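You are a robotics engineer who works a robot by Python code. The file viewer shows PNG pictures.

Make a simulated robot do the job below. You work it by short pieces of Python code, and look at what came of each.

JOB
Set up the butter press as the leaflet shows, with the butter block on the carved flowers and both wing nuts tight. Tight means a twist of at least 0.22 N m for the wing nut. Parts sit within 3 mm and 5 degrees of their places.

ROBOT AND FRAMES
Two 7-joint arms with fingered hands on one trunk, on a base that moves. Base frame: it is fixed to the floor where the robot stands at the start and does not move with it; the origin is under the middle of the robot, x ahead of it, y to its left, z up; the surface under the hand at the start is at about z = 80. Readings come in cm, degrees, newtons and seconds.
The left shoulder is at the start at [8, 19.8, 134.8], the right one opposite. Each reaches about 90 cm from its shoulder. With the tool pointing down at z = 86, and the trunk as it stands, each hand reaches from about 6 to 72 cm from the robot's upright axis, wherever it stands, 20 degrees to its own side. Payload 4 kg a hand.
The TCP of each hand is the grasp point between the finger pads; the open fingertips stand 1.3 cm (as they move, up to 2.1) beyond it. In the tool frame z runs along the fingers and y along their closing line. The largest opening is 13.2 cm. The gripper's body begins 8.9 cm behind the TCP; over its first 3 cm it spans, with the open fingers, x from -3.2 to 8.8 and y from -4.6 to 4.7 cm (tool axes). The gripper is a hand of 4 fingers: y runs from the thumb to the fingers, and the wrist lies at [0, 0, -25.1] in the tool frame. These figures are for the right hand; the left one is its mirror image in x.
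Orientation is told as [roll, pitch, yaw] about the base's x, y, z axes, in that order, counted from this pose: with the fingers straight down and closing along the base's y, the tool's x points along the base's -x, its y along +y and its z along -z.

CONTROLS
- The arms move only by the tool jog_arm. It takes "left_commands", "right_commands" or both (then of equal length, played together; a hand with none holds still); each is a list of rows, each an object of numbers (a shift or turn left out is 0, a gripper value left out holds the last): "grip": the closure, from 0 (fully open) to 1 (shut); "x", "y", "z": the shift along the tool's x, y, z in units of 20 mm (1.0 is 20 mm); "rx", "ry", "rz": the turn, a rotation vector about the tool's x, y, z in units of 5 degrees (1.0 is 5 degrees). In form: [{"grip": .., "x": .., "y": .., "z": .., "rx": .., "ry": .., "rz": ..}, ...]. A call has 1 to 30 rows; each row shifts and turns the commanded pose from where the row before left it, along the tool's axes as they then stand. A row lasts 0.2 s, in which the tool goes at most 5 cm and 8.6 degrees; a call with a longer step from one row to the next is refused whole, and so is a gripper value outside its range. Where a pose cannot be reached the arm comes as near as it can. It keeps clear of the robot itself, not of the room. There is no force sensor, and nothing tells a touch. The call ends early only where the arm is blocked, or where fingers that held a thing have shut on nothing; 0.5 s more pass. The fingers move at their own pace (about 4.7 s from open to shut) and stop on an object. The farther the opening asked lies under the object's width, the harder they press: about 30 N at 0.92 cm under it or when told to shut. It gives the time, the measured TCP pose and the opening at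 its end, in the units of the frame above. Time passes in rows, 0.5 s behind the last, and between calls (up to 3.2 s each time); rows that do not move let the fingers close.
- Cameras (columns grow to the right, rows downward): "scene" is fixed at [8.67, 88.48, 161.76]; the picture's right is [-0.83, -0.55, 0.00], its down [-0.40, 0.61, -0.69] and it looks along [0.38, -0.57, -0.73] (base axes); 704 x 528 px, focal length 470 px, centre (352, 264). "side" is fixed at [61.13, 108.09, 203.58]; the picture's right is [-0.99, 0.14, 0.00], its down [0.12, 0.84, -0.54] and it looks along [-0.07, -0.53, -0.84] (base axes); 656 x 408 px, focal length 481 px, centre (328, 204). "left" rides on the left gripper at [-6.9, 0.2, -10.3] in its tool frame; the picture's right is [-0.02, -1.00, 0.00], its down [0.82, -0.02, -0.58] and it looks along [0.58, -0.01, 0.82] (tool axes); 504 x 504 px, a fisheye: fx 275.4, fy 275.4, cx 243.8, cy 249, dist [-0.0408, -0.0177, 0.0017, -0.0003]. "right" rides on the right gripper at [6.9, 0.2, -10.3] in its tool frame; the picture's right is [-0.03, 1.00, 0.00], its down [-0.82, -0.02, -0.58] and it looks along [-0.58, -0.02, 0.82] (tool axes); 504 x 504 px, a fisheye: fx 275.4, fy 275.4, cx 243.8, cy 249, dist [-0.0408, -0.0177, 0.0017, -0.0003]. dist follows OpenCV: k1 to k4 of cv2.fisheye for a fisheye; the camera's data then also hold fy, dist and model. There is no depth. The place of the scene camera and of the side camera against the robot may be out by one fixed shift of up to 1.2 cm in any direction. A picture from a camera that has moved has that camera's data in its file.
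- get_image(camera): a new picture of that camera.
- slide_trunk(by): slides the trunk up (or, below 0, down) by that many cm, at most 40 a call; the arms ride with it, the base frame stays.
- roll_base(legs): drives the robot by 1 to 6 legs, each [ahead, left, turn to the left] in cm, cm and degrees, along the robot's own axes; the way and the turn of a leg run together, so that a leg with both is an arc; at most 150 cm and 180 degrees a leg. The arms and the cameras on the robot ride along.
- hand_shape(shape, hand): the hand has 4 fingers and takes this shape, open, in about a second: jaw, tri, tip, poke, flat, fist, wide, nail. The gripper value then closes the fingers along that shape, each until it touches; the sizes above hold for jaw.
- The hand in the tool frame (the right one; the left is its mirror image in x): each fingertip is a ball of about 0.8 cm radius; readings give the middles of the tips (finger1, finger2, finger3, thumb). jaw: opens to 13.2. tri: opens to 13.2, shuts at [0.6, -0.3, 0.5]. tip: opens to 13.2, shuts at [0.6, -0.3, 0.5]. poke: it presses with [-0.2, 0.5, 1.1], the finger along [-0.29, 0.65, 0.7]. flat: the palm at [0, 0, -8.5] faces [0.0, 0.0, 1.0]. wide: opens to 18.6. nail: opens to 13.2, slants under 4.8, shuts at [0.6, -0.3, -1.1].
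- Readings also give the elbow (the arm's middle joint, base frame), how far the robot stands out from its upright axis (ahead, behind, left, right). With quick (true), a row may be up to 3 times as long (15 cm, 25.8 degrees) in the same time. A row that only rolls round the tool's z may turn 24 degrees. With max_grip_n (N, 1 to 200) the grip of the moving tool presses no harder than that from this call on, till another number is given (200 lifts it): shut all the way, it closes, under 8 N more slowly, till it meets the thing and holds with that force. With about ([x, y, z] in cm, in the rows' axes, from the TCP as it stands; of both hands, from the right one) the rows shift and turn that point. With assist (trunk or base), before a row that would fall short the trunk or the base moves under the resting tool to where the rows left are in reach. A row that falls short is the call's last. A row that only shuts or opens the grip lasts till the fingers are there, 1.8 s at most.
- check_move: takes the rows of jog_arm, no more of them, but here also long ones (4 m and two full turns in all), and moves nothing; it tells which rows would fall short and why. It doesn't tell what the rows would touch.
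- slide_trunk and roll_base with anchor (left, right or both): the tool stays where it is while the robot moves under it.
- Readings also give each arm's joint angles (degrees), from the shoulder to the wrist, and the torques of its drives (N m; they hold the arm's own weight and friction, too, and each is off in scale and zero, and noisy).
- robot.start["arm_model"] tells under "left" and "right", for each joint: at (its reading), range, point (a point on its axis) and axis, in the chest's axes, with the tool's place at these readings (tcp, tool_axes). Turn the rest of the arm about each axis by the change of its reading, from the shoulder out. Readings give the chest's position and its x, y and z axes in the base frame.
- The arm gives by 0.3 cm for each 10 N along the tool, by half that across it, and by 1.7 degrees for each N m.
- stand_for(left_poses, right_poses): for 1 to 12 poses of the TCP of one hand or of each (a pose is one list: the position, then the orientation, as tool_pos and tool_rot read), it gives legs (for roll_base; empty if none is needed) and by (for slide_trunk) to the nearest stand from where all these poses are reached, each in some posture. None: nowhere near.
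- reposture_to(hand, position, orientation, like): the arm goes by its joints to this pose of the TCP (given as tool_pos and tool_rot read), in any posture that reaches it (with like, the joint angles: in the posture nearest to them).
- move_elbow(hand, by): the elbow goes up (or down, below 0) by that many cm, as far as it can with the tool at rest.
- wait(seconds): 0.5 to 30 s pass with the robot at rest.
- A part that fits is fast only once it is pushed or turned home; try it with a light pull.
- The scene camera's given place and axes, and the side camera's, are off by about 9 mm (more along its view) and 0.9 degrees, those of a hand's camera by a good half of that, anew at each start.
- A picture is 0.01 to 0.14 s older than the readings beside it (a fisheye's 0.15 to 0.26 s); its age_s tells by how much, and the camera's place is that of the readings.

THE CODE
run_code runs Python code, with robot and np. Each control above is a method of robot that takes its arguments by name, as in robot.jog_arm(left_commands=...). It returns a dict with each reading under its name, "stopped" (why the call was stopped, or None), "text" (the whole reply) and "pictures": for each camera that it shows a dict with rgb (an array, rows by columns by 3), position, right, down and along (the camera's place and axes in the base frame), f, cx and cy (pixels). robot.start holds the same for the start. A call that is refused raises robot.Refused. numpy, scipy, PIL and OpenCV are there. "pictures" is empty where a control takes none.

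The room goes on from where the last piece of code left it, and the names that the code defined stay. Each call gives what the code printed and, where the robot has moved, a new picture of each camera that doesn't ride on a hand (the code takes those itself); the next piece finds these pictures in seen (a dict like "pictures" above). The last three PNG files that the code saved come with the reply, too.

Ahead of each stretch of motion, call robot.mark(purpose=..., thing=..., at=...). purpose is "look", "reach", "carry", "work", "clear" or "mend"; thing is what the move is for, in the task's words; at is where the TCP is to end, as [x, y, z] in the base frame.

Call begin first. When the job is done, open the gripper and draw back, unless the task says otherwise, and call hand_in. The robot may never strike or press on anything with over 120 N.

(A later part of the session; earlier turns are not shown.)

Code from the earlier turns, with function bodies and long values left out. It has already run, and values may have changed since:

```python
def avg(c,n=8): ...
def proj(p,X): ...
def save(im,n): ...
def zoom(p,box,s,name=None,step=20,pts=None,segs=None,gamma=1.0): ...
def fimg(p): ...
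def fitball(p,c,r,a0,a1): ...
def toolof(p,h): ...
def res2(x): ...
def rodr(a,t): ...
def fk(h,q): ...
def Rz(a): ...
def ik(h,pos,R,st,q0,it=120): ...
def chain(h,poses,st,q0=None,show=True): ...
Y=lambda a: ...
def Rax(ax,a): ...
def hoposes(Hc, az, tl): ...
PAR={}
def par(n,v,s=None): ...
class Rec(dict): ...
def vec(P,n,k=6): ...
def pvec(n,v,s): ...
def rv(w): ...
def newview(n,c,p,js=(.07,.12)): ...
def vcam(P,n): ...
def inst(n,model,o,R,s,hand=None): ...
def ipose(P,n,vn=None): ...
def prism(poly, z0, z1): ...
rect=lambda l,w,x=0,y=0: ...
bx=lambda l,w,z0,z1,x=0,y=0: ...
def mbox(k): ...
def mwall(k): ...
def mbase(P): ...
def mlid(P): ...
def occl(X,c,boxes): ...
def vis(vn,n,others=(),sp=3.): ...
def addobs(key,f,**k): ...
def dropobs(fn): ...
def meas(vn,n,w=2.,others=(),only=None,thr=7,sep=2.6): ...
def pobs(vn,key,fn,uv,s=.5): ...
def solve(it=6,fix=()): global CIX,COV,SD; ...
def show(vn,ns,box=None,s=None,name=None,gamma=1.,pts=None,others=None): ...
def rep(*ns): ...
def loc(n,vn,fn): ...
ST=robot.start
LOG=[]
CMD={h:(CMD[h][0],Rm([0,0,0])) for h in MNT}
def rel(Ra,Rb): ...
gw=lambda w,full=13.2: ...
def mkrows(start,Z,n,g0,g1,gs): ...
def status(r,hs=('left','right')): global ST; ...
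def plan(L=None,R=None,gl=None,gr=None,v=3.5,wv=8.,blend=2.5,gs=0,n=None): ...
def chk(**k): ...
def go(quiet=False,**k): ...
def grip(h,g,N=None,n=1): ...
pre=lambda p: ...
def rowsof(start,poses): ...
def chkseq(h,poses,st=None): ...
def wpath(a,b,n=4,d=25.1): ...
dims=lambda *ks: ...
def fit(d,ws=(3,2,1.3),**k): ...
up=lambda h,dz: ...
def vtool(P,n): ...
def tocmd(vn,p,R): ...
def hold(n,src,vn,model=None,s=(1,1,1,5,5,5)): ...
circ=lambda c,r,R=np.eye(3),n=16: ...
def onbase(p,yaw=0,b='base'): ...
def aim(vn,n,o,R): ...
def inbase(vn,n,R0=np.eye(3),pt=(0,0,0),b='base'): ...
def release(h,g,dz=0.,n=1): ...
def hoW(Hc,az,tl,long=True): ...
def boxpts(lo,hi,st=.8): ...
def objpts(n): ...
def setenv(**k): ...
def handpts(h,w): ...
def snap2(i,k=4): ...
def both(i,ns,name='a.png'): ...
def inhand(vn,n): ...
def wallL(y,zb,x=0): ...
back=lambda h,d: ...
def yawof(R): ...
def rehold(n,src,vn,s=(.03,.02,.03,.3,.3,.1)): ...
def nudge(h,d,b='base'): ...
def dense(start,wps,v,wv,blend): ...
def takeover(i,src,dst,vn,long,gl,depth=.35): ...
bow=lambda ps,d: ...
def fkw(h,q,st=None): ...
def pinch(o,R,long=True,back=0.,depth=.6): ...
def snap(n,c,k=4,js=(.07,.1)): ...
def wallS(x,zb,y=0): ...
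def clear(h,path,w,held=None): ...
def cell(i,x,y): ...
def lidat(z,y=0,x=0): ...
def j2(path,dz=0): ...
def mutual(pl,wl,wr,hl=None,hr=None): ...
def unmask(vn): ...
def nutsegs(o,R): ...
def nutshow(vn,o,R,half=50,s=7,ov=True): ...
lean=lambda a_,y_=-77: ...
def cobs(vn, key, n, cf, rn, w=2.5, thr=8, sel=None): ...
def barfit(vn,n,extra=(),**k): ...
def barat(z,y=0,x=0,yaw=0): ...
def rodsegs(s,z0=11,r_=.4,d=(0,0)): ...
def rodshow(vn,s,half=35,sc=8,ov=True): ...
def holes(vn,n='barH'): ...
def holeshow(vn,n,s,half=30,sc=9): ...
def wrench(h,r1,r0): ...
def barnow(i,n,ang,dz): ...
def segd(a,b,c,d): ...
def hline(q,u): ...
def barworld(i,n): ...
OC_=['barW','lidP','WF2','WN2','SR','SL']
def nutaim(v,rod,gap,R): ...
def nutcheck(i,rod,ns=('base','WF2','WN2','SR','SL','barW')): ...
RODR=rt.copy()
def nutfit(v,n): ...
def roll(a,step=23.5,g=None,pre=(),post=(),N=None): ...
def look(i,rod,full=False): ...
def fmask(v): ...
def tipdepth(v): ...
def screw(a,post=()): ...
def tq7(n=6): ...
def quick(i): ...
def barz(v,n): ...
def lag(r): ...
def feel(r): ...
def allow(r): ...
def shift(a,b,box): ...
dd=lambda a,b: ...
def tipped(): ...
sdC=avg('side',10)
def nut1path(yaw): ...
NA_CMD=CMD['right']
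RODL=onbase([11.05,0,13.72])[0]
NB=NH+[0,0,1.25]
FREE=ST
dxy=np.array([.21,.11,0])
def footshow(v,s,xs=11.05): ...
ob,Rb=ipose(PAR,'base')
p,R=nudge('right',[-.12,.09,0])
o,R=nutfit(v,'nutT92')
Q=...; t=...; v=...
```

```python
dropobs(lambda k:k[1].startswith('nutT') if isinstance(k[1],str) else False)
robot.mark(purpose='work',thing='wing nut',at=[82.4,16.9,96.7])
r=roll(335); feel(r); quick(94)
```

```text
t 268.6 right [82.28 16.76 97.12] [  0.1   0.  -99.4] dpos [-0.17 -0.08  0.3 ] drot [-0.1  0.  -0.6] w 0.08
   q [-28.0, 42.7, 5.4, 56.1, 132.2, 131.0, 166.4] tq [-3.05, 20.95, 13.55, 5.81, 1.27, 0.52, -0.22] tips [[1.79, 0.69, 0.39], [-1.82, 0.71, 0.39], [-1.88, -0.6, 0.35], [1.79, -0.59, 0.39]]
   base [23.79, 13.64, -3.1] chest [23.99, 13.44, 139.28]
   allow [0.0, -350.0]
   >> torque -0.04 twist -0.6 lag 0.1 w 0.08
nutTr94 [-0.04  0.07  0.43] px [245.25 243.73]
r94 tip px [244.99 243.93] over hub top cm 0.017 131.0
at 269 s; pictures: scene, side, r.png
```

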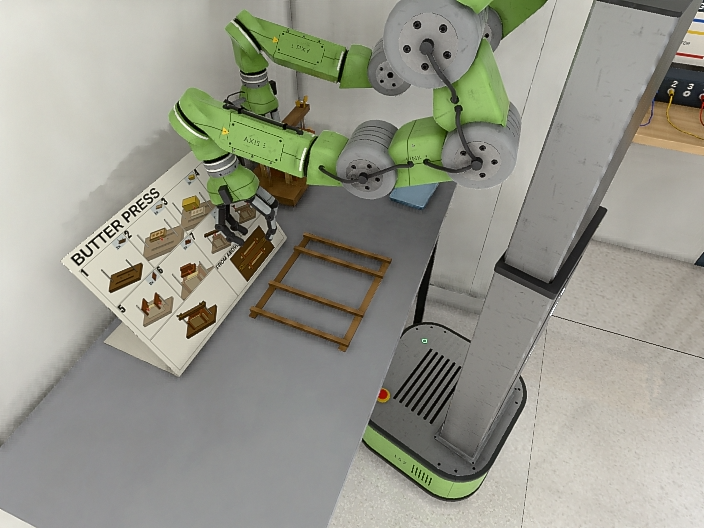

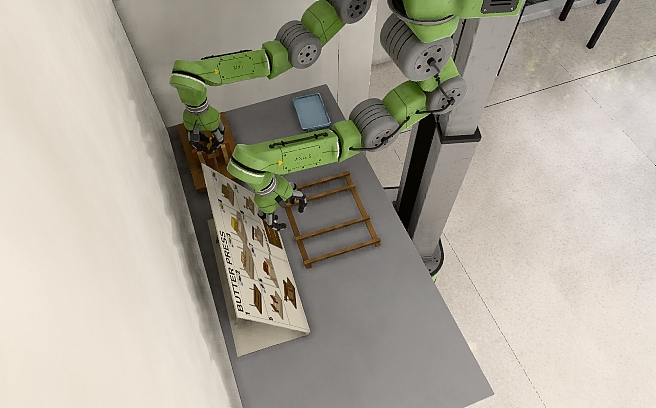

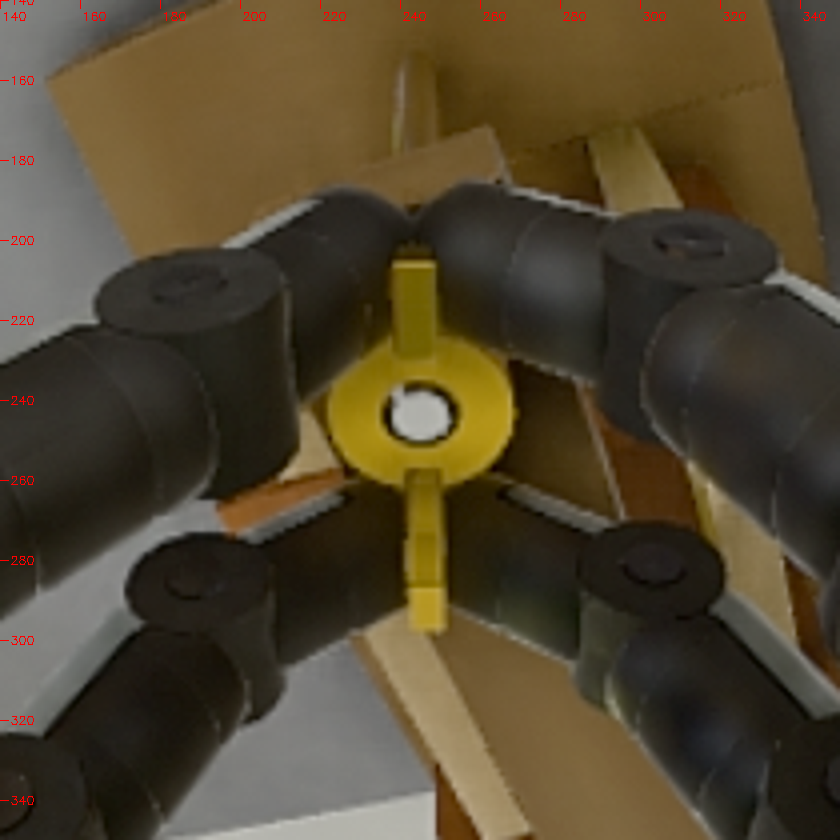

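```python
def wrow(d,rz=0):
    e=np.array(d,float)@CMD['right'][1]/2; return dict(x=float(e[0]),y=float(e[1]),z=float(e[2]),rz=rz/5)
roll(-336,pre=[{'grip':gw(4.3)},wrow([-.02,-.07,.35],-8)]); quick(95)
r=roll(336,pre=[{'grip':1.},dict(rz=8/5,z=.1)]); feel(r); quick(96)
save(np.hstack([zoom(vcam(PAR,v),(160,160,330,330),4,gamma=.7) for v in('r95','r96')]),'r.png')
```

```text
t 273.5 right [82.28 16.85 97.23] [   0.2   -0.3 -115.7] dpos [-0.15  0.08  0.06] drot [-0.2 -0.3 -0.3] w 4.4
   q [-28.1, 32.2, 40.9, 21.7, 140.8, 116.3, -168.3] tq [-1.09, 21.38, 16.32, 6.34, 0.12, 0.17, -0.16] tips [[1.81, 2.85, 0.46], [-1.84, 2.97, 0.55], [-1.88, -2.9, 0.53], [1.85, -2.89, 0.5]]
   base [23.79, 13.63, -3.1] chest [24.0, 13.48, 139.28]
   allow [350.0, -10.0]
nutTr95 [-0.29  0.07  0.93] px [245.31 242.14]
r95 tip px [246.65 240.19] over hub top cm -0.164 122.0
t 279.4 right [82.17 16.85 96.94] [   0.    -0.4 -100.1] dpos [-0.26  0.08 -0.03] drot [ 0.  -0.4  0.1] w 0.36
   q [-28.0, 43.0, 4.5, 56.5, 131.8, 131.4, 166.9] tq [-2.08, 25.12, 18.21, 9.03, 0.41, 0.09, -0.21] tips [[1.83, 0.43, 0.39], [-1.79, 1.22, 0.43], [-1.73, -0.19, 0.39], [1.75, -0.9, 0.42]]
   base [23.78, 13.64, -3.0] chest [24.02, 13.48, 139.28]
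   allow [0.0, -350.0]
   >> torque -0.03 twist 0.1 lag 11.8 w 0.36
nutTr96 [0.01 0.12 0.41] px [246.47 242.95]
r96 tip px [246.63 244.98] over hub top cm 0.17 123.0
at 279 s; pictures: scene, side, r.png
```

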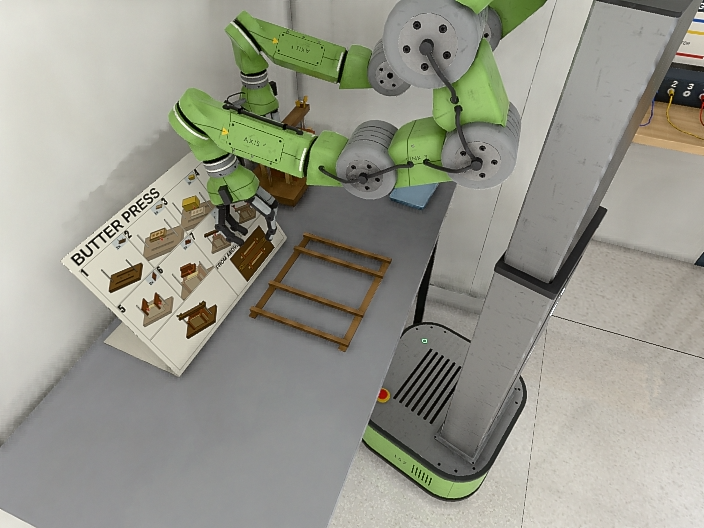

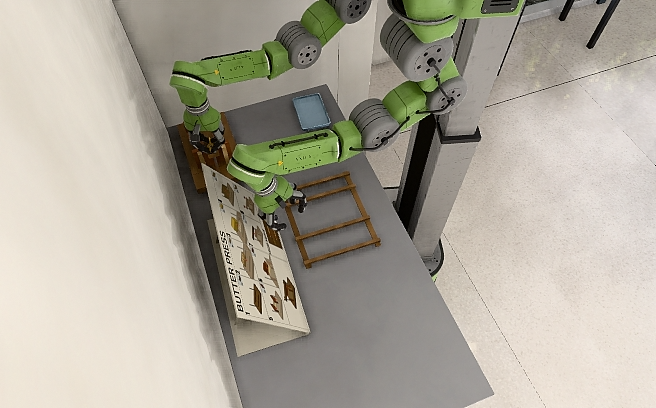

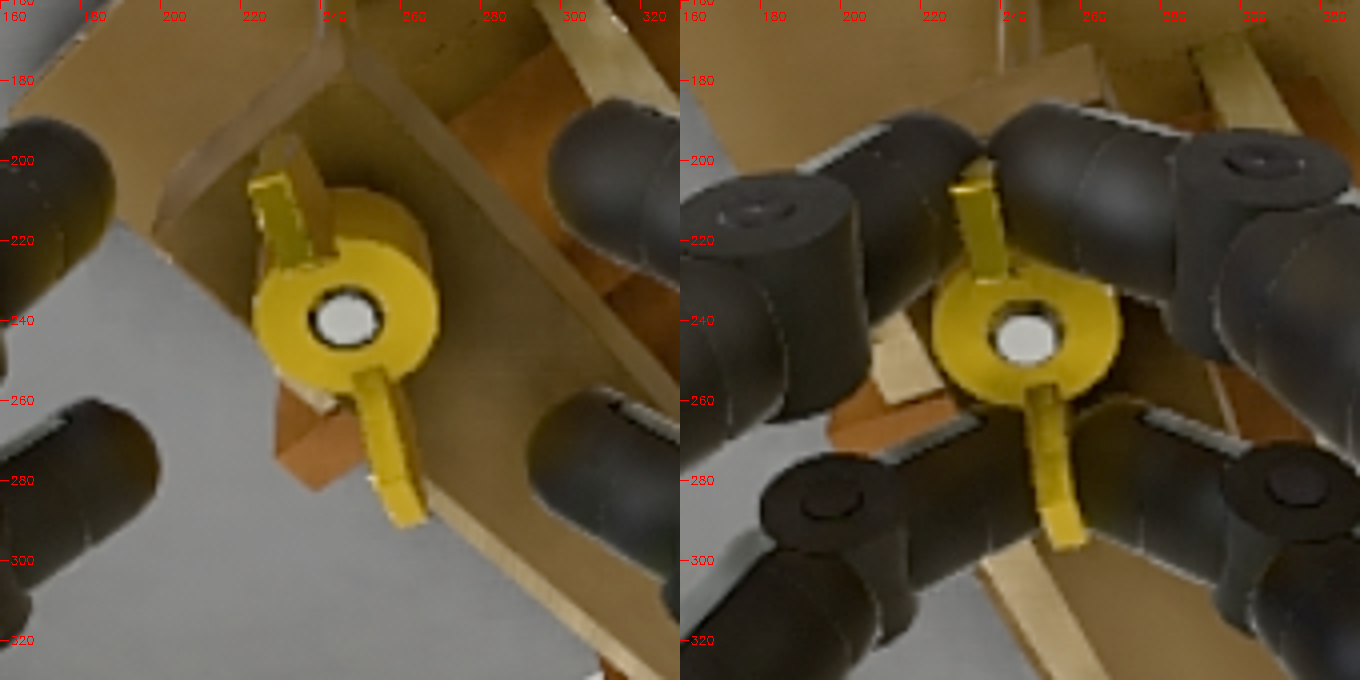

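```python
roll(-337,pre=[{'grip':gw(4.3)},wrow([.1,0,.08],-8)])
r=roll(257,pre=[{'grip':1.},dict(rz=8/5,z=.13)]); T_,d=feel(r)
if T_<.15: r=roll(80); feel(r)
quick(97)
```

```text
t 284.3 right [82.46 16.96 97.14] [  -0.1   -0.3 -114.6] dpos [-0.07  0.19  0.09] drot [ 0.1 -0.3 -0.4] w 4.43
   q [-28.0, 32.9, 39.6, 21.2, 141.7, 115.0, -168.8] tq [-2.1, 22.13, 16.98, 6.73, 0.08, 0.05, -0.11] tips [[1.85, 3.03, 0.48], [-1.82, 3.03, 0.56], [-1.78, -2.97, 0.55], [1.82, -3.05, 0.47]]
   base [23.79, 13.63, -3.1] chest [24.08, 13.41, 139.67]
   allow [350.0, 0.0]
t 289.7 right [82.26 16.89 96.9 ] [ -0.3   0.4 -19.9] dpos [-0.27  0.12  0.11] drot [ 0.3  0.4 -0.1] w 0.98
   q [-27.9, 40.7, 10.6, 50.7, 134.1, 128.3, 88.6] tq [-0.43, 20.98, 15.78, 7.62, 0.01, -0.27, -0.18] tips [[1.82, 0.13, 0.37], [-1.81, 1.33, 0.42], [-1.9, -0.09, 0.24], [1.87, -1.19, 0.25]]
   base [23.79, 13.64, -3.0] chest [23.87, 13.32, 139.66]
   allow [80.0, -270.0]
   >> torque 0.00 twist -0.1 lag 17.7 w 0.98
t 290.9 right [82.36 16.91 96.75] [ -0.2   0.  -99.8] dpos [-0.17  0.14 -0.04] drot [ 0.2 -0.  -0.2] w 0.97
   q [-27.9, 43.3, 4.3, 55.4, 133.4, 129.6, 167.7] tq [0.56, 22.55, 16.35, 7.76, -0.59, -0.37, -0.11] tips [[1.82, 0.13, 0.37], [-1.81, 1.33, 0.42], [-1.9, -0.09, 0.24], [1.87, -1.19, 0.25]]
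   base [23.79, 13.64, -3.1] chest [23.9, 13.36, 139.66]
   allow [0.0, -350.0]
   >> torque 0.07 twist -0.2 lag 17.7 w 0.97
nutTr97 [-0.09  0.03  0.39] px [244.38 245.28]
r97 tip px [244.46 248.67] over hub top cm 0.285 126.0
at 291 s; pictures: scene, side, r.png
```

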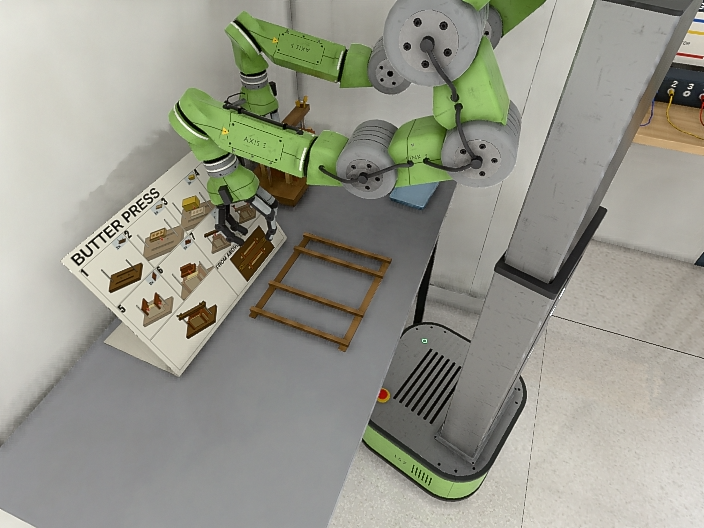

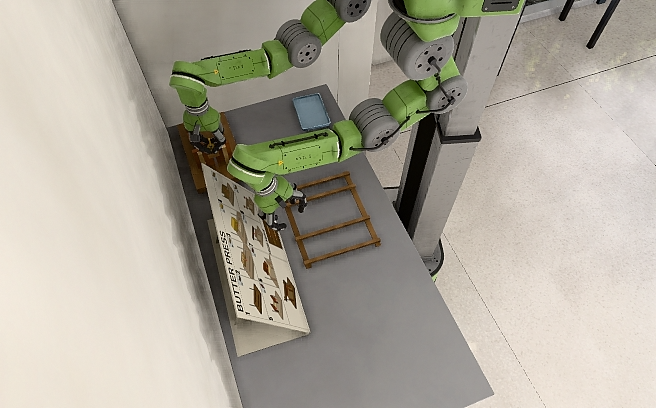

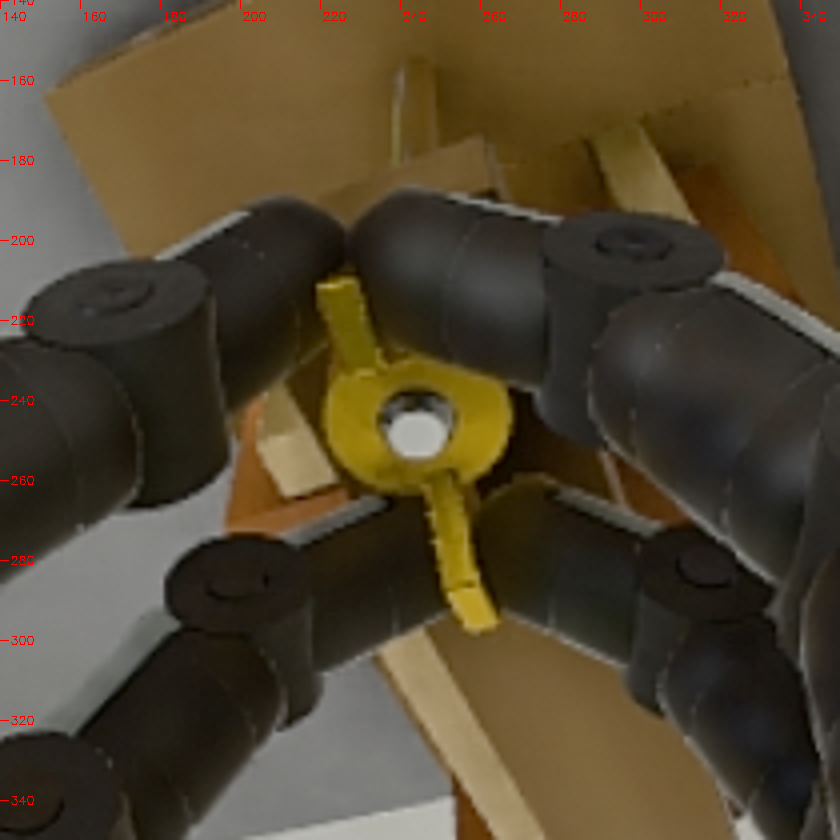

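```python
roll(-198,pre=[{'grip':gw(4.3)},wrow([0,-.03,.17],-8)])
r=roll(38,pre=[{'grip':1.},dict(rz=8/5,z=.1)]); T_,d=feel(r); l0=lag(r)
while T_<.17 and d>-1. and allow(r)>12 and lag(r)<l0+1.2:
    r=roll(min(40,allow(r))); T_,d=feel(r)
quick(98)
```

```text
t 294.9 right [82.5  16.96 96.86] [ -0.1   0.1 106.5] dpos [-0.03  0.22 -0.1 ] drot [ 0.1  0.1 -0.5] w 4.26
   q [-27.9, 35.6, 24.2, 40.0, 136.7, 123.8, -35.0] tq [-1.13, 21.5, 16.82, 7.63, 0.25, 0.18, -0.16] tips [[1.71, 2.89, 0.43], [-1.77, 2.95, 0.51], [-1.75, -3.07, 0.51], [1.9, -2.96, 0.64]]
   base [23.79, 13.63, -3.1] chest [23.94, 13.52, 139.52]
   allow [210.0, -140.0]
t 297.4 right [82.4  16.83 96.8 ] [ 0.   0.1 60. ] dpos [-0.13  0.09  0.04] drot [ 0.   0.1 -0. ] w 0.01
   q [-27.9, 37.5, 18.7, 44.6, 135.7, 125.6, 10.3] tq [-1.77, 21.86, 15.67, 6.15, 0.15, 0.34, -0.17] tips [[1.84, 0.99, 0.41], [-1.79, 0.59, 0.43], [-1.77, -0.65, 0.35], [1.91, -0.29, 0.41]]
   base [23.79, 13.63, -3.1] chest [23.95, 13.49, 139.51]
   allow [160.0, -190.0]
   >> torque 0.01 twist -0.0 lag -6.0 w 0.01
t 298.1 right [82.39 16.78 96.67] [-0.1  0.4 20.3] dpos [-0.14  0.04 -0.09] drot [ 0.1  0.4 -0.3] w 0.03
   q [-27.8, 39.2, 14.5, 47.8, 134.9, 127.0, 49.3] tq [-2.32, 23.4, 16.51, 7.94, 0.56, -0.07, -0.2] tips [[1.84, 0.99, 0.41], [-1.79, 0.59, 0.43], [-1.77, -0.65, 0.35], [1.91, -0.29, 0.41]]
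   base [23.78, 13.63, -3.1] chest [23.97, 13.42, 139.53]
   allow [120.0, -230.0]
   >> torque -0.02 twist -0.3 lag -6.0 w 0.03
t 299.0 right [82.34 16.73 96.84] [  0.1   0.1 -19.9] dpos [-0.19 -0.01  0.08] drot [-0.1  0.1 -0.1] w 0.03
   q [-27.8, 40.2, 10.9, 51.2, 134.3, 128.1, 88.7] tq [-2.62, 23.79, 17.17, 8.64, 0.78, -0.41, -0.08] tips [[1.84, 0.99, 0.41], [-1.79, 0.59, 0.43], [-1.77, -0.65, 0.35], [1.87, -0.36, 0.39]]
   base [23.79, 13.63, -3.1] chest [23.95, 13.41, 139.53]
   allow [80.0, -270.0]
   >> torque 0.10 twist -0.1 lag -5.5 w 0.03
t 299.9 right [82.22 16.85 96.67] [ -0.2  -0.2 -60.1] dpos [-0.31  0.11 -0.09] drot [ 0.2 -0.2  0.1] w 0.03
   q [-27.9, 41.6, 7.5, 53.7, 133.5, 129.0, 128.4] tq [-0.4, 25.03, 17.9, 7.65, -0.25, -0.6, -0.14] tips [[1.73, 1.0, 0.36], [-1.79, 0.59, 0.43], [-1.77, -0.65, 0.35], [1.87, -0.36, 0.39]]
   base [23.78, 13.64, -3.0] chest [23.93, 13.45, 139.52]
   allow [40.0, -310.0]
   >> torque 0.04 twist 0.1 lag -5.6 w 0.03
t 300.7 right [82.23 16.85 96.73] [ -0.2   0.  -97.5] dpos [-0.3   0.11 -0.03] drot [ 0.2 -0.  -0.1] w 0.03
   q [-27.9, 43.1, 4.5, 55.3, 133.5, 129.4, 165.6] tq [-0.36, 24.5, 17.9, 8.15, -0.09, -0.59, -0.17] tips [[1.73, 1.0, 0.36], [-1.79, 0.59, 0.43], [-1.77, -0.65, 0.35], [1.87, -0.36, 0.39]]
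   base [23.79, 13.64, -3.1] chest [23.81, 13.55, 139.63]
   allow [0.0, -350.0]
   >> torque 0.01 twist -0.1 lag -5.6 w 0.03
nutTr98 [-0.11  0.14  0.45] px [246.94 244.69]
r98 tip px [245.29 247.48] over hub top cm 0.234 166.0
at 301 s; pictures: scene, side, r.png
```

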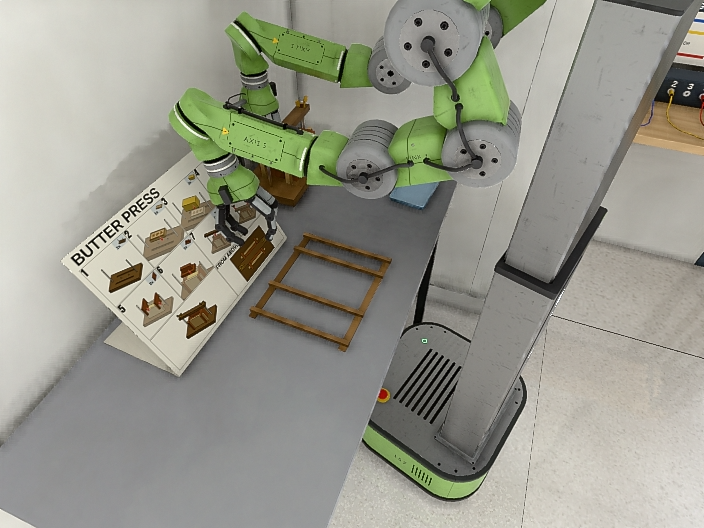

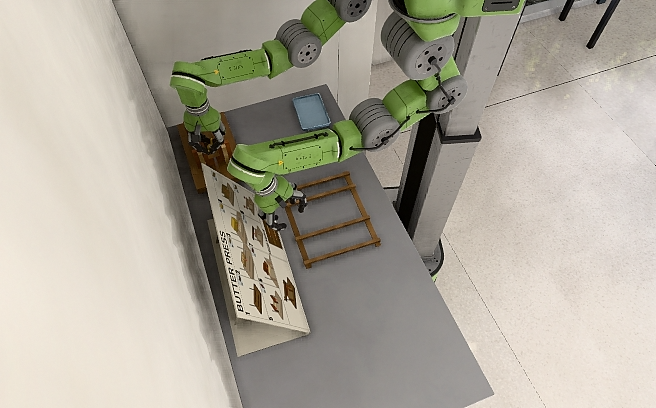

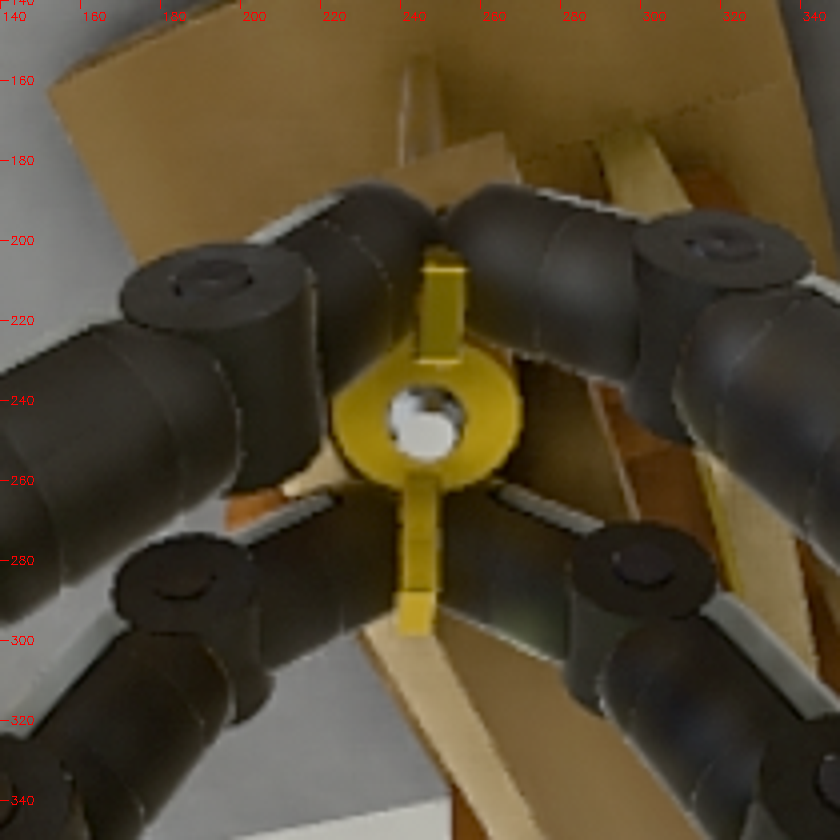

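```python
roll(-334,pre=[{'grip':gw(4.3)},wrow([0,0,.12],-8)])
r=roll(38,pre=[{'grip':1.},dict(rz=8/5,z=.12)]); T_,d=feel(r); l0=lag(r)
while T_<.17 and d>-1. and allow(r)>12 and lag(r)<l0+1.2:
    r=roll(min(44,allow(r))); T_,d=feel(r)
quick(99)
```

```text
t 305.6 right [82.44 16.69 96.82] [   0.2   -0.2 -114.8] dpos [-0.09 -0.05 -0.06] drot [-0.2 -0.2 -0.8] w 4.32
   q [-27.9, 32.6, 38.9, 22.7, 141.4, 115.4, -168.8] tq [-1.02, 21.76, 16.7, 6.99, 0.37, 0.05, -0.26] tips [[1.84, 3.04, 0.44], [-1.84, 2.89, 0.48], [-1.87, -2.92, 0.51], [1.93, -2.87, 0.5]]
   base [23.79, 13.63, -3.1] chest [23.85, 13.47, 139.55]
   allow [350.0, 0.0]
t 308.8 right [82.38 16.85 96.78] [   0.2   -0.3 -161.5] dpos [-0.15  0.11  0.14] drot [-0.2 -0.3 -0.1] w 0.6
   q [-27.9, 33.7, 33.3, 29.1, 139.7, 118.5, -123.9] tq [-2.85, 22.84, 17.13, 7.75, 0.42, 0.01, -0.21] tips [[1.72, 0.22, 0.28], [-1.8, 0.79, 0.41], [-1.81, -0.47, 0.39], [1.81, -1.03, 0.47]]
   base [23.78, 13.63, -3.1] chest [23.89, 13.44, 139.64]
   allow [300.0, -50.0]
   >> torque -0.03 twist -0.1 lag 8.9 w 0.60
t 309.5 right [82.38 16.76 96.69] [  0.3  -0.3 154.8] dpos [-0.15  0.02  0.05] drot [-0.3 -0.3 -0.4] w 0.6
   q [-27.9, 34.5, 28.5, 34.8, 138.2, 121.4, -81.8] tq [-2.0, 23.7, 16.8, 8.0, 0.2, -0.04, -0.15] tips [[1.72, 0.22, 0.28], [-1.82, 0.84, 0.38], [-1.81, -0.47, 0.39], [1.81, -1.03, 0.47]]
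   base [23.79, 13.64, -3.1] chest [23.91, 13.46, 139.64]
   allow [260.0, -100.0]
   >> torque 0.03 twist -0.4 lag 9.3 w 0.60
t 310.3 right [82.34 16.81 96.68] [  0.3  -0.1 110.6] dpos [-0.19  0.07  0.04] drot [-0.3 -0.1 -0.2] w 0.6
   q [-27.8, 36.0, 23.3, 39.9, 137.2, 123.5, -39.0] tq [-0.09, 25.51, 18.02, 8.28, -0.14, -0.62, -0.08] tips [[1.72, 0.22, 0.28], [-1.82, 0.84, 0.38], [-1.81, -0.47, 0.39], [1.81, -1.03, 0.47]]
   base [23.79, 13.64, -3.1] chest [23.94, 13.46, 139.61]
   allow [210.0, -140.0]
   >> torque 0.10 twist -0.2 lag 9.3 w 0.60
t 311.1 right [82.35 16.87 96.59] [ 0.   0.2 66.6] dpos [-0.18  0.13 -0.05] drot [ 0.   0.2 -0.2] w 0.61
   q [-27.9, 37.3, 18.7, 44.6, 135.9, 125.5, 3.8] tq [0.43, 22.89, 17.25, 7.85, -0.18, -0.38, -0.11] tips [[1.72, 0.22, 0.28], [-1.82, 0.84, 0.38], [-1.81, -0.47, 0.39], [1.81, -1.03, 0.47]]
   base [23.79, 13.64, -3.0] chest [23.94, 13.44, 139.54]
   allow [170.0, -180.0]
   >> torque 0.07 twist -0.2 lag 9.3 w 0.61
t 312.0 right [82.77 16.95 96.7 ] [-0.3  0.5 23.5] dpos [0.24 0.21 0.06] drot [ 0.3  0.5 -1.1] w 0.75
   q [-27.9, 39.8, 13.9, 47.5, 134.8, 126.8, 46.2] tq [-1.0, 21.63, 15.88, 6.29, 0.08, 0.5, 0.19] tips [[1.87, -0.11, 0.17], [-1.79, 1.49, 0.56], [-1.83, 0.57, 0.03], [1.71, -1.49, 0.47]]
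   base [23.8, 13.64, -3.1] chest [24.17, 13.51, 139.54]
   allow [120.0, -230.0]
   >> torque 0.37 twist -1.1 lag 26.9 w 0.75
nutTr99 [-0.06  0.04  0.65] px [244.67 241.17]
r99 tip px [245.65 244.89] over hub top cm 0.312 151.0
at 312 s; pictures: scene, side, r.png
```

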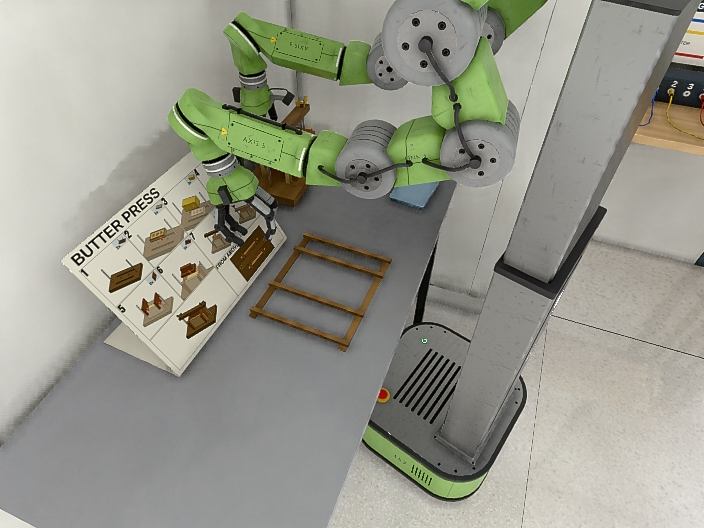

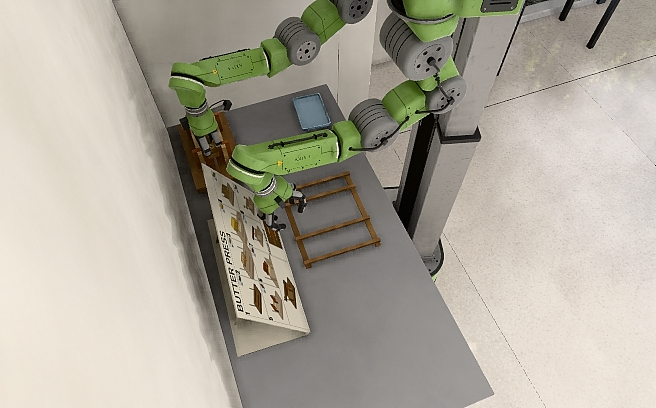

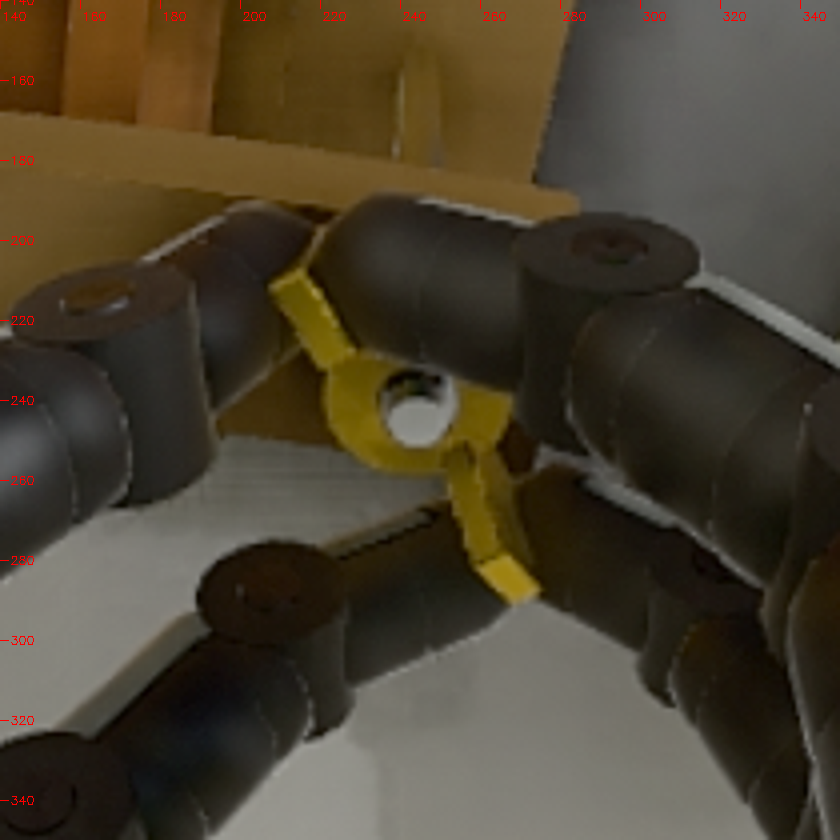

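```python
z=[r_['right_joint torques'][6] for r_,c_ in LOG if r_['t']>183 and r_['right_gripper_width']>1.7]; print('free',np.mean(z),np.std(z),len(z))
z=[r_['right_joint torques'][6] for r_,c_ in LOG if 190<r_['t']<309 and r_['right_gripper_width']<1.2]; print('running',np.mean(z),np.std(z),len(z))
c=[robot.check_move(right_commands=[{}]) for _ in range(6)]; print([x.get('right_joint torques') for x in c])
if c[0].get('right_joint torques') is None or c[0]['right_joint torques']==c[1]['right_joint torques']:
    for _ in range(2): r=robot.wait(seconds=.5); status(r,['right']); feel(r)
sdD=avg('side',10); save(np.hstack([dd(sdC,sdD),zoom(sdD,(170,85,250,190),8,gamma=.7)]),'s.png')
snap('r100','right'); save(barz('r100','bar100'),'r.png')
```

```text
free -0.18833333333333332 0.054288324916341106 12
running -0.16756756756756758 0.05026445767034678 37
[None, None, None, None, None, None]
t 312.5 right [82.76 16.96 96.7 ] [-0.4  0.4 23.5] dpos [0.23 0.22 0.06] drot [ 0.4  0.4 -1.1] w 0.76
   q [-27.9, 39.8, 14.0, 47.5, 134.8, 126.7, 46.3] tq [-1.29, 20.52, 15.99, 6.37, 0.2, 0.96, 0.22] tips [[1.87, -0.11, 0.17], [-1.79, 1.49, 0.56], [-1.83, 0.57, 0.03], [1.71, -1.49, 0.47]]
   base [23.8, 13.64, -3.0] chest [24.15, 13.51, 139.54]
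   >> torque 0.40 twist -1.1 lag 26.9 w 0.76
t 313.0 right [82.77 16.96 96.72] [-0.4  0.4 23.5] dpos [0.24 0.22 0.08] drot [ 0.4  0.4 -1.1] w 0.73
   q [-28.0, 39.7, 14.0, 47.6, 134.8, 126.7, 46.3] tq [-0.71, 20.12, 15.48, 6.3, 0.27, 0.93, 0.27] tips [[1.87, -0.11, 0.17], [-1.79, 1.49, 0.56], [-1.83, 0.57, 0.03], [1.71, -1.49, 0.47]]
   base [23.79, 13.64, -3.1] chest [24.14, 13.51, 139.54]
   >> torque 0.45 twist -1.1 lag 26.9 w 0.73
[(('r100', 'base'), 170, 0.34), (('r100', 'WN2'), 152, 0.15), (('r100', 'SR'), 47, 0.15), (('r100', 'SL'), 59, 0.17)]
[-0.04  0.04 -0.11 -0.09 -0.01 -0.36]
bar100 in base [-11.02  -0.    10.43] rot [ 0.62 -0.34 -0.02]
bar100 in base [11.04 -0.01 10.56] rot [ 0.62 -0.34 -0.02]
tcp in base [10.96 -0.26 13.78]
at 313 s; pictures: scene, side, s.png, r.png
```

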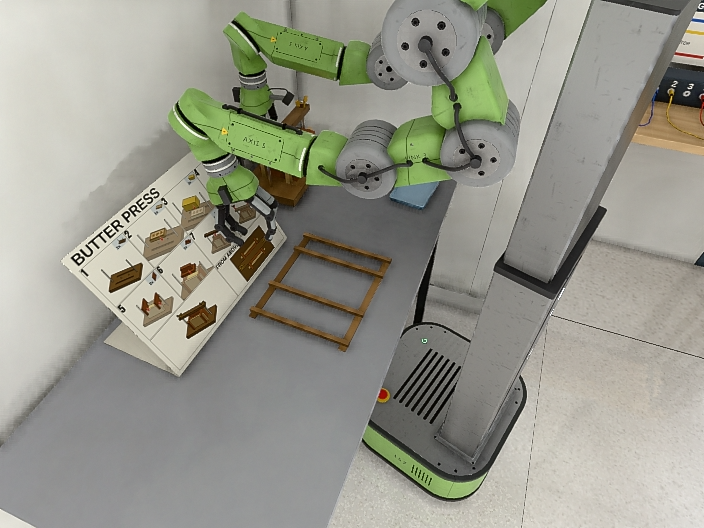

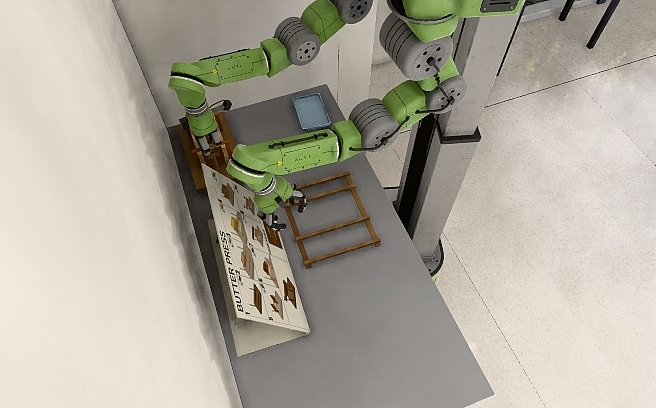

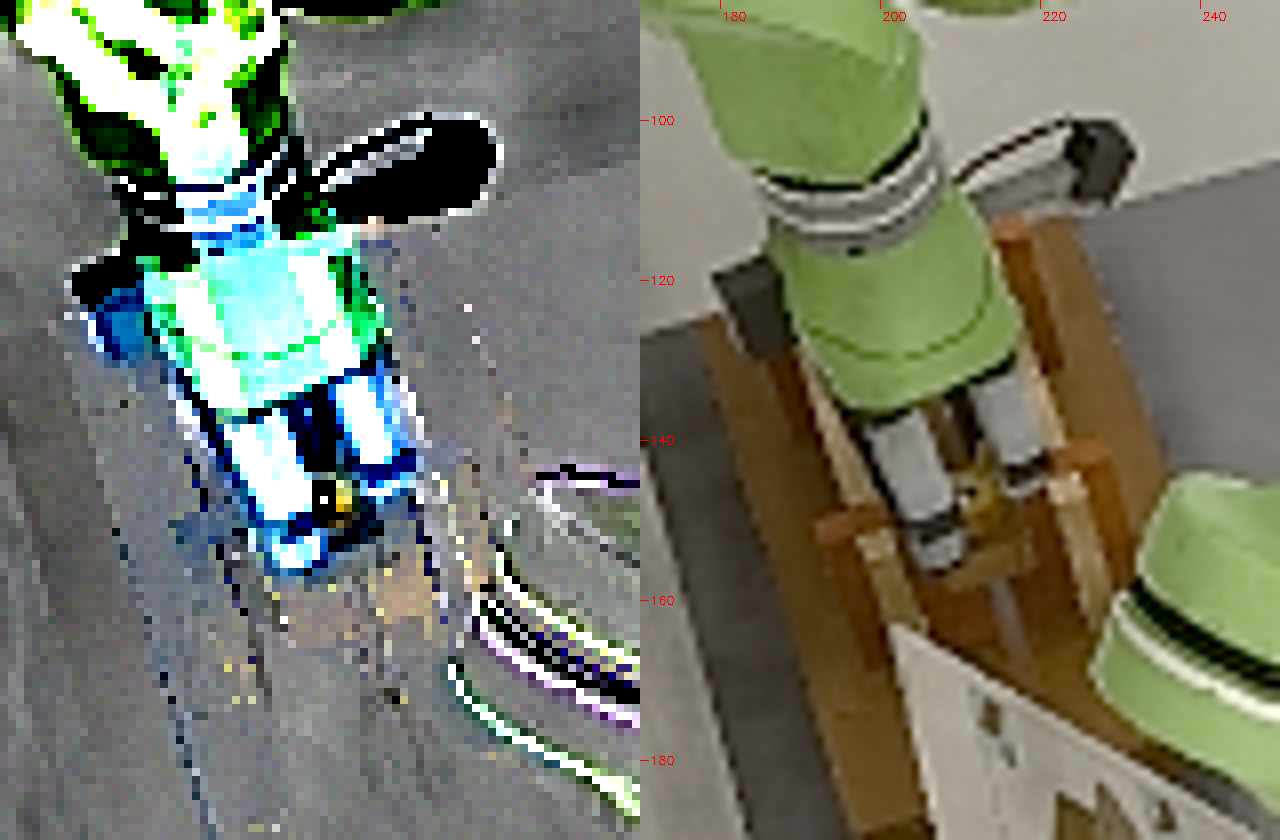

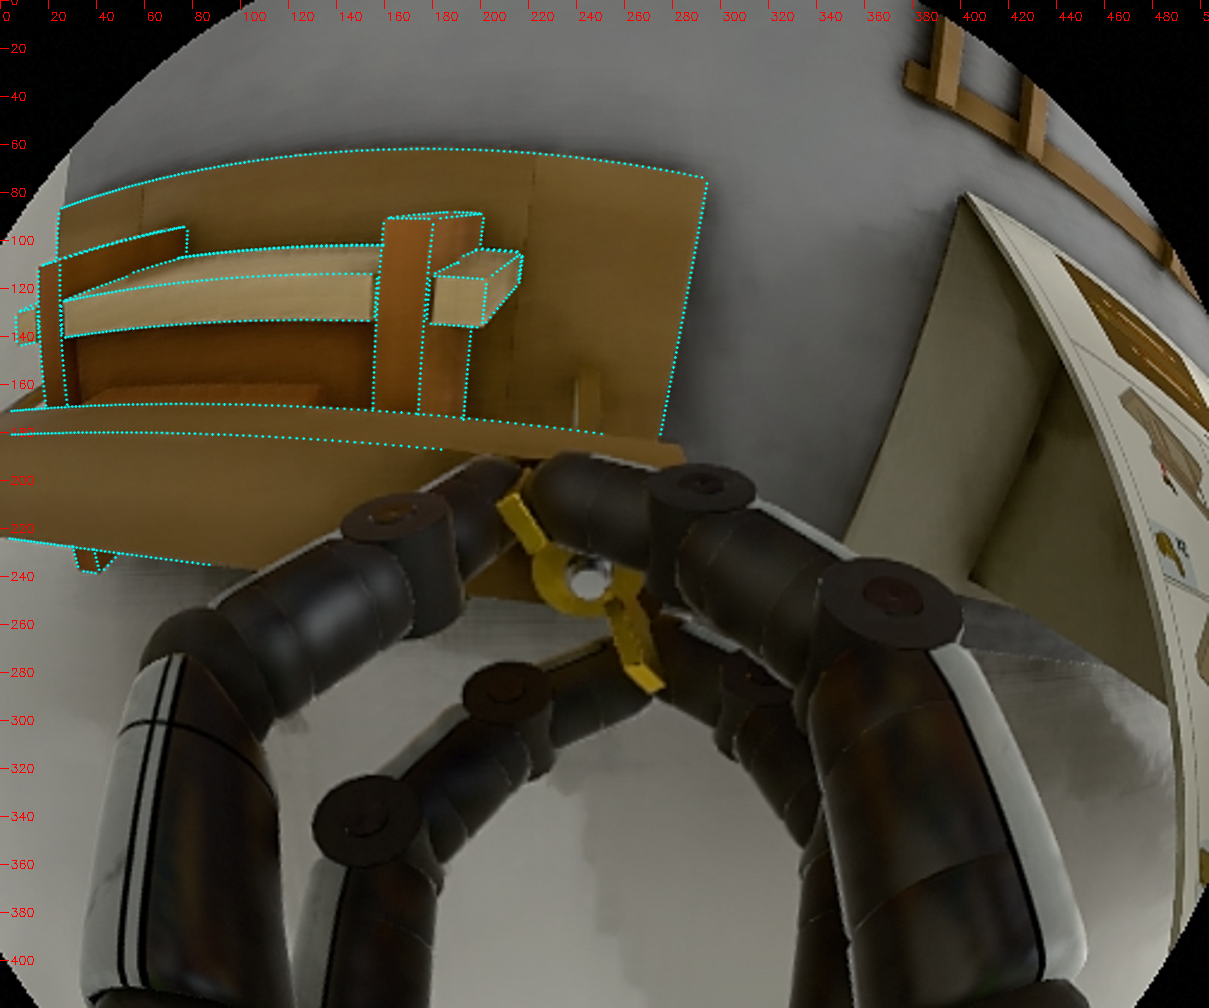

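```python
NB_CMD=CMD['right']
robot.mark(purpose='reach',thing='wing nut',at=[87.6,-4.6,96.8])
release('right',gw(4.0)); snap('r101','right')
p0,R0=CMD['right']; pa=NA_CMD[0]+[0,-.03,.15]
go(R=[(p0+[0,0,3.8],R0,3),((p0+pa)/2+[0,0,4.2],Y(55)),(pa+[0,0,3.7],Y(86)),(pa+[0,0,2.7],Y(86),1)],gr=gw(3.0),gs=.5,blend=2)
snap('r102','right'); NAo=RODR-[0,0,.45]
save(np.hstack([zoom(vcam(PAR,'r101'),(184,180,304,300),4,gamma=.7),nutshow('r102',NAo,Rz(84.5),60,4,ov=False),nutshow('r102',NAo,Rz(84.5),60,4)]),'r.png')
```

```text
t 314.6 right [82.47 16.93 96.71] [-0.1  0.3 22.8] dpos [-0.06  0.19  0.07] drot [ 0.1  0.3 -0.4] w 4.01
   q [-27.9, 39.4, 14.1, 47.9, 134.9, 126.8, 46.8] tq [-1.38, 21.26, 15.77, 6.69, 0.19, 0.18, -0.21] tips [[1.77, 2.67, 0.49], [-1.74, 2.87, 0.49], [-1.8, -2.71, 0.5], [1.76, -2.85, 0.5]]
   base [23.78, 13.63, -3.1] chest [24.02, 13.47, 139.54]
t 317.6 right [87.51 -4.37 99.63] [ 0.4  0.  86.4] dpos [-0.03  0.24  0.1 ] drot [-0.4  0.  -0.4] w 3.01
   q [-5.7, 35.2, 29.1, 38.2, 133.7, 128.9, -40.2] tq [-1.92, 21.29, 16.83, 7.35, 0.15, 0.08, -0.19] tips [[1.81, 2.24, 0.57], [-1.78, 2.29, 0.46], [-1.83, -2.35, 0.5], [1.79, -2.25, 0.53]]
   base [23.79, 13.63, -3.1] chest [24.03, 13.31, 139.62]
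at 318 s; pictures: scene, side, r.png
```

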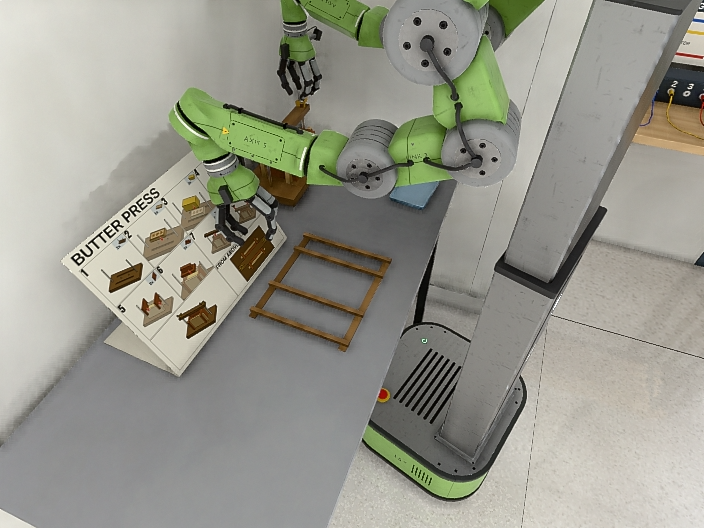

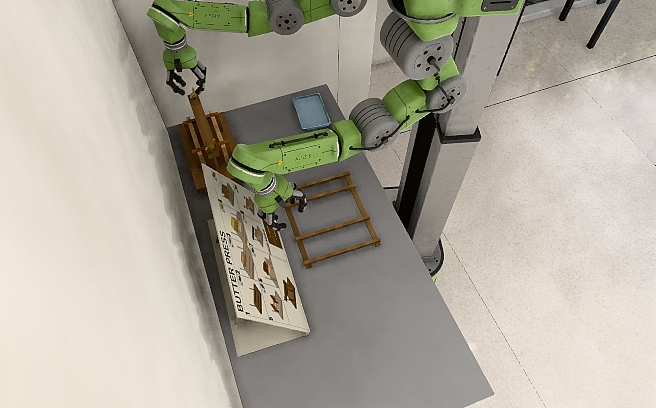

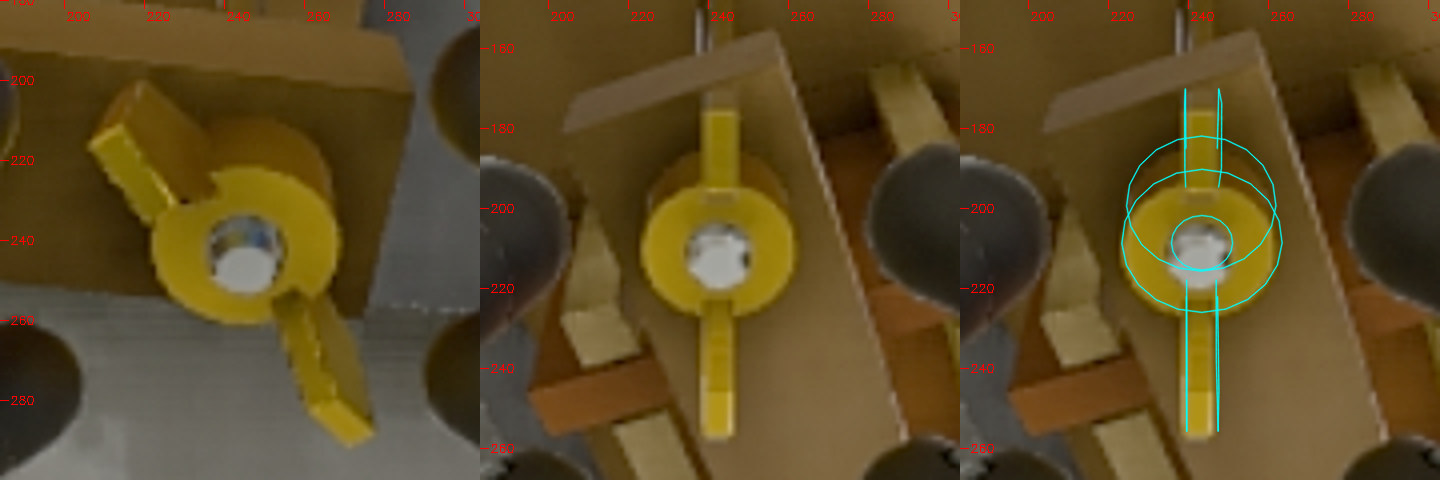

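```python
go(R=[(pa,Y(86),3)],gr=gw(2.0),blend=1)
robot.mark(purpose='work',thing='wing nut',at=[87.6,-4.6,96.7])
r=roll(6,pre=[{'grip':1.},dict(rz=6/5,z=.07)]); T_,d=feel(r); H=[(yawof(CMD['right'][1])+lag(r),T_)]
while T_<.36 and lag(r)<21 and allow(r)>12:
    r=roll(8 if T_>.15 or lag(r)>2 else 16); T_,d=feel(r); H.append((yawof(CMD['right'][1])+lag(r),T_))
print(np.array(H)); quick(103)
```

```text
t 318.9 right [87.63 -4.53 96.89] [ 0.3  0.1 86.2] dpos [0.09 0.08 0.06] drot [-0.3  0.1 -0.2] w 2.06
   q [-5.7, 35.9, 24.9, 38.5, 137.0, 123.5, -36.8] tq [-1.45, 21.25, 16.56, 7.13, 0.07, 0.15, -0.13] tips [[1.8, 1.95, 0.47], [-1.83, 1.79, 0.52], [-1.83, -1.75, 0.47], [1.77, -1.81, 0.44]]
   base [23.79, 13.63, -3.1] chest [24.04, 13.3, 139.62]
t 321.1 right [87.62 -4.54 96.74] [-0.1  0.1 75.1] dpos [0.08 0.07 0.05] drot [ 0.1  0.1 -1.1] w 0.0
   q [-5.6, 36.0, 23.5, 40.1, 137.0, 123.5, -25.8] tq [-0.37, 20.26, 14.22, 5.38, -0.26, 0.38, 0.23] tips [[1.78, 0.55, 0.45], [-1.83, 0.8, 0.42], [-1.79, -0.48, 0.33], [1.76, -0.68, 0.55]]
   base [23.79, 13.64, -3.0] chest [24.03, 13.35, 139.62]
   allow [200.0, -150.0]
   >> torque 0.41 twist -1.1 lag 3.6 w 0.00
[[-102.4     0.41]]
nutTr103 [-0.18  0.09  0.77] px [245.74 242.07]
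r103 tip px [245.04 247.08] over hub top cm 0.42 139.0
at 321 s; pictures: scene, side, r.png
```

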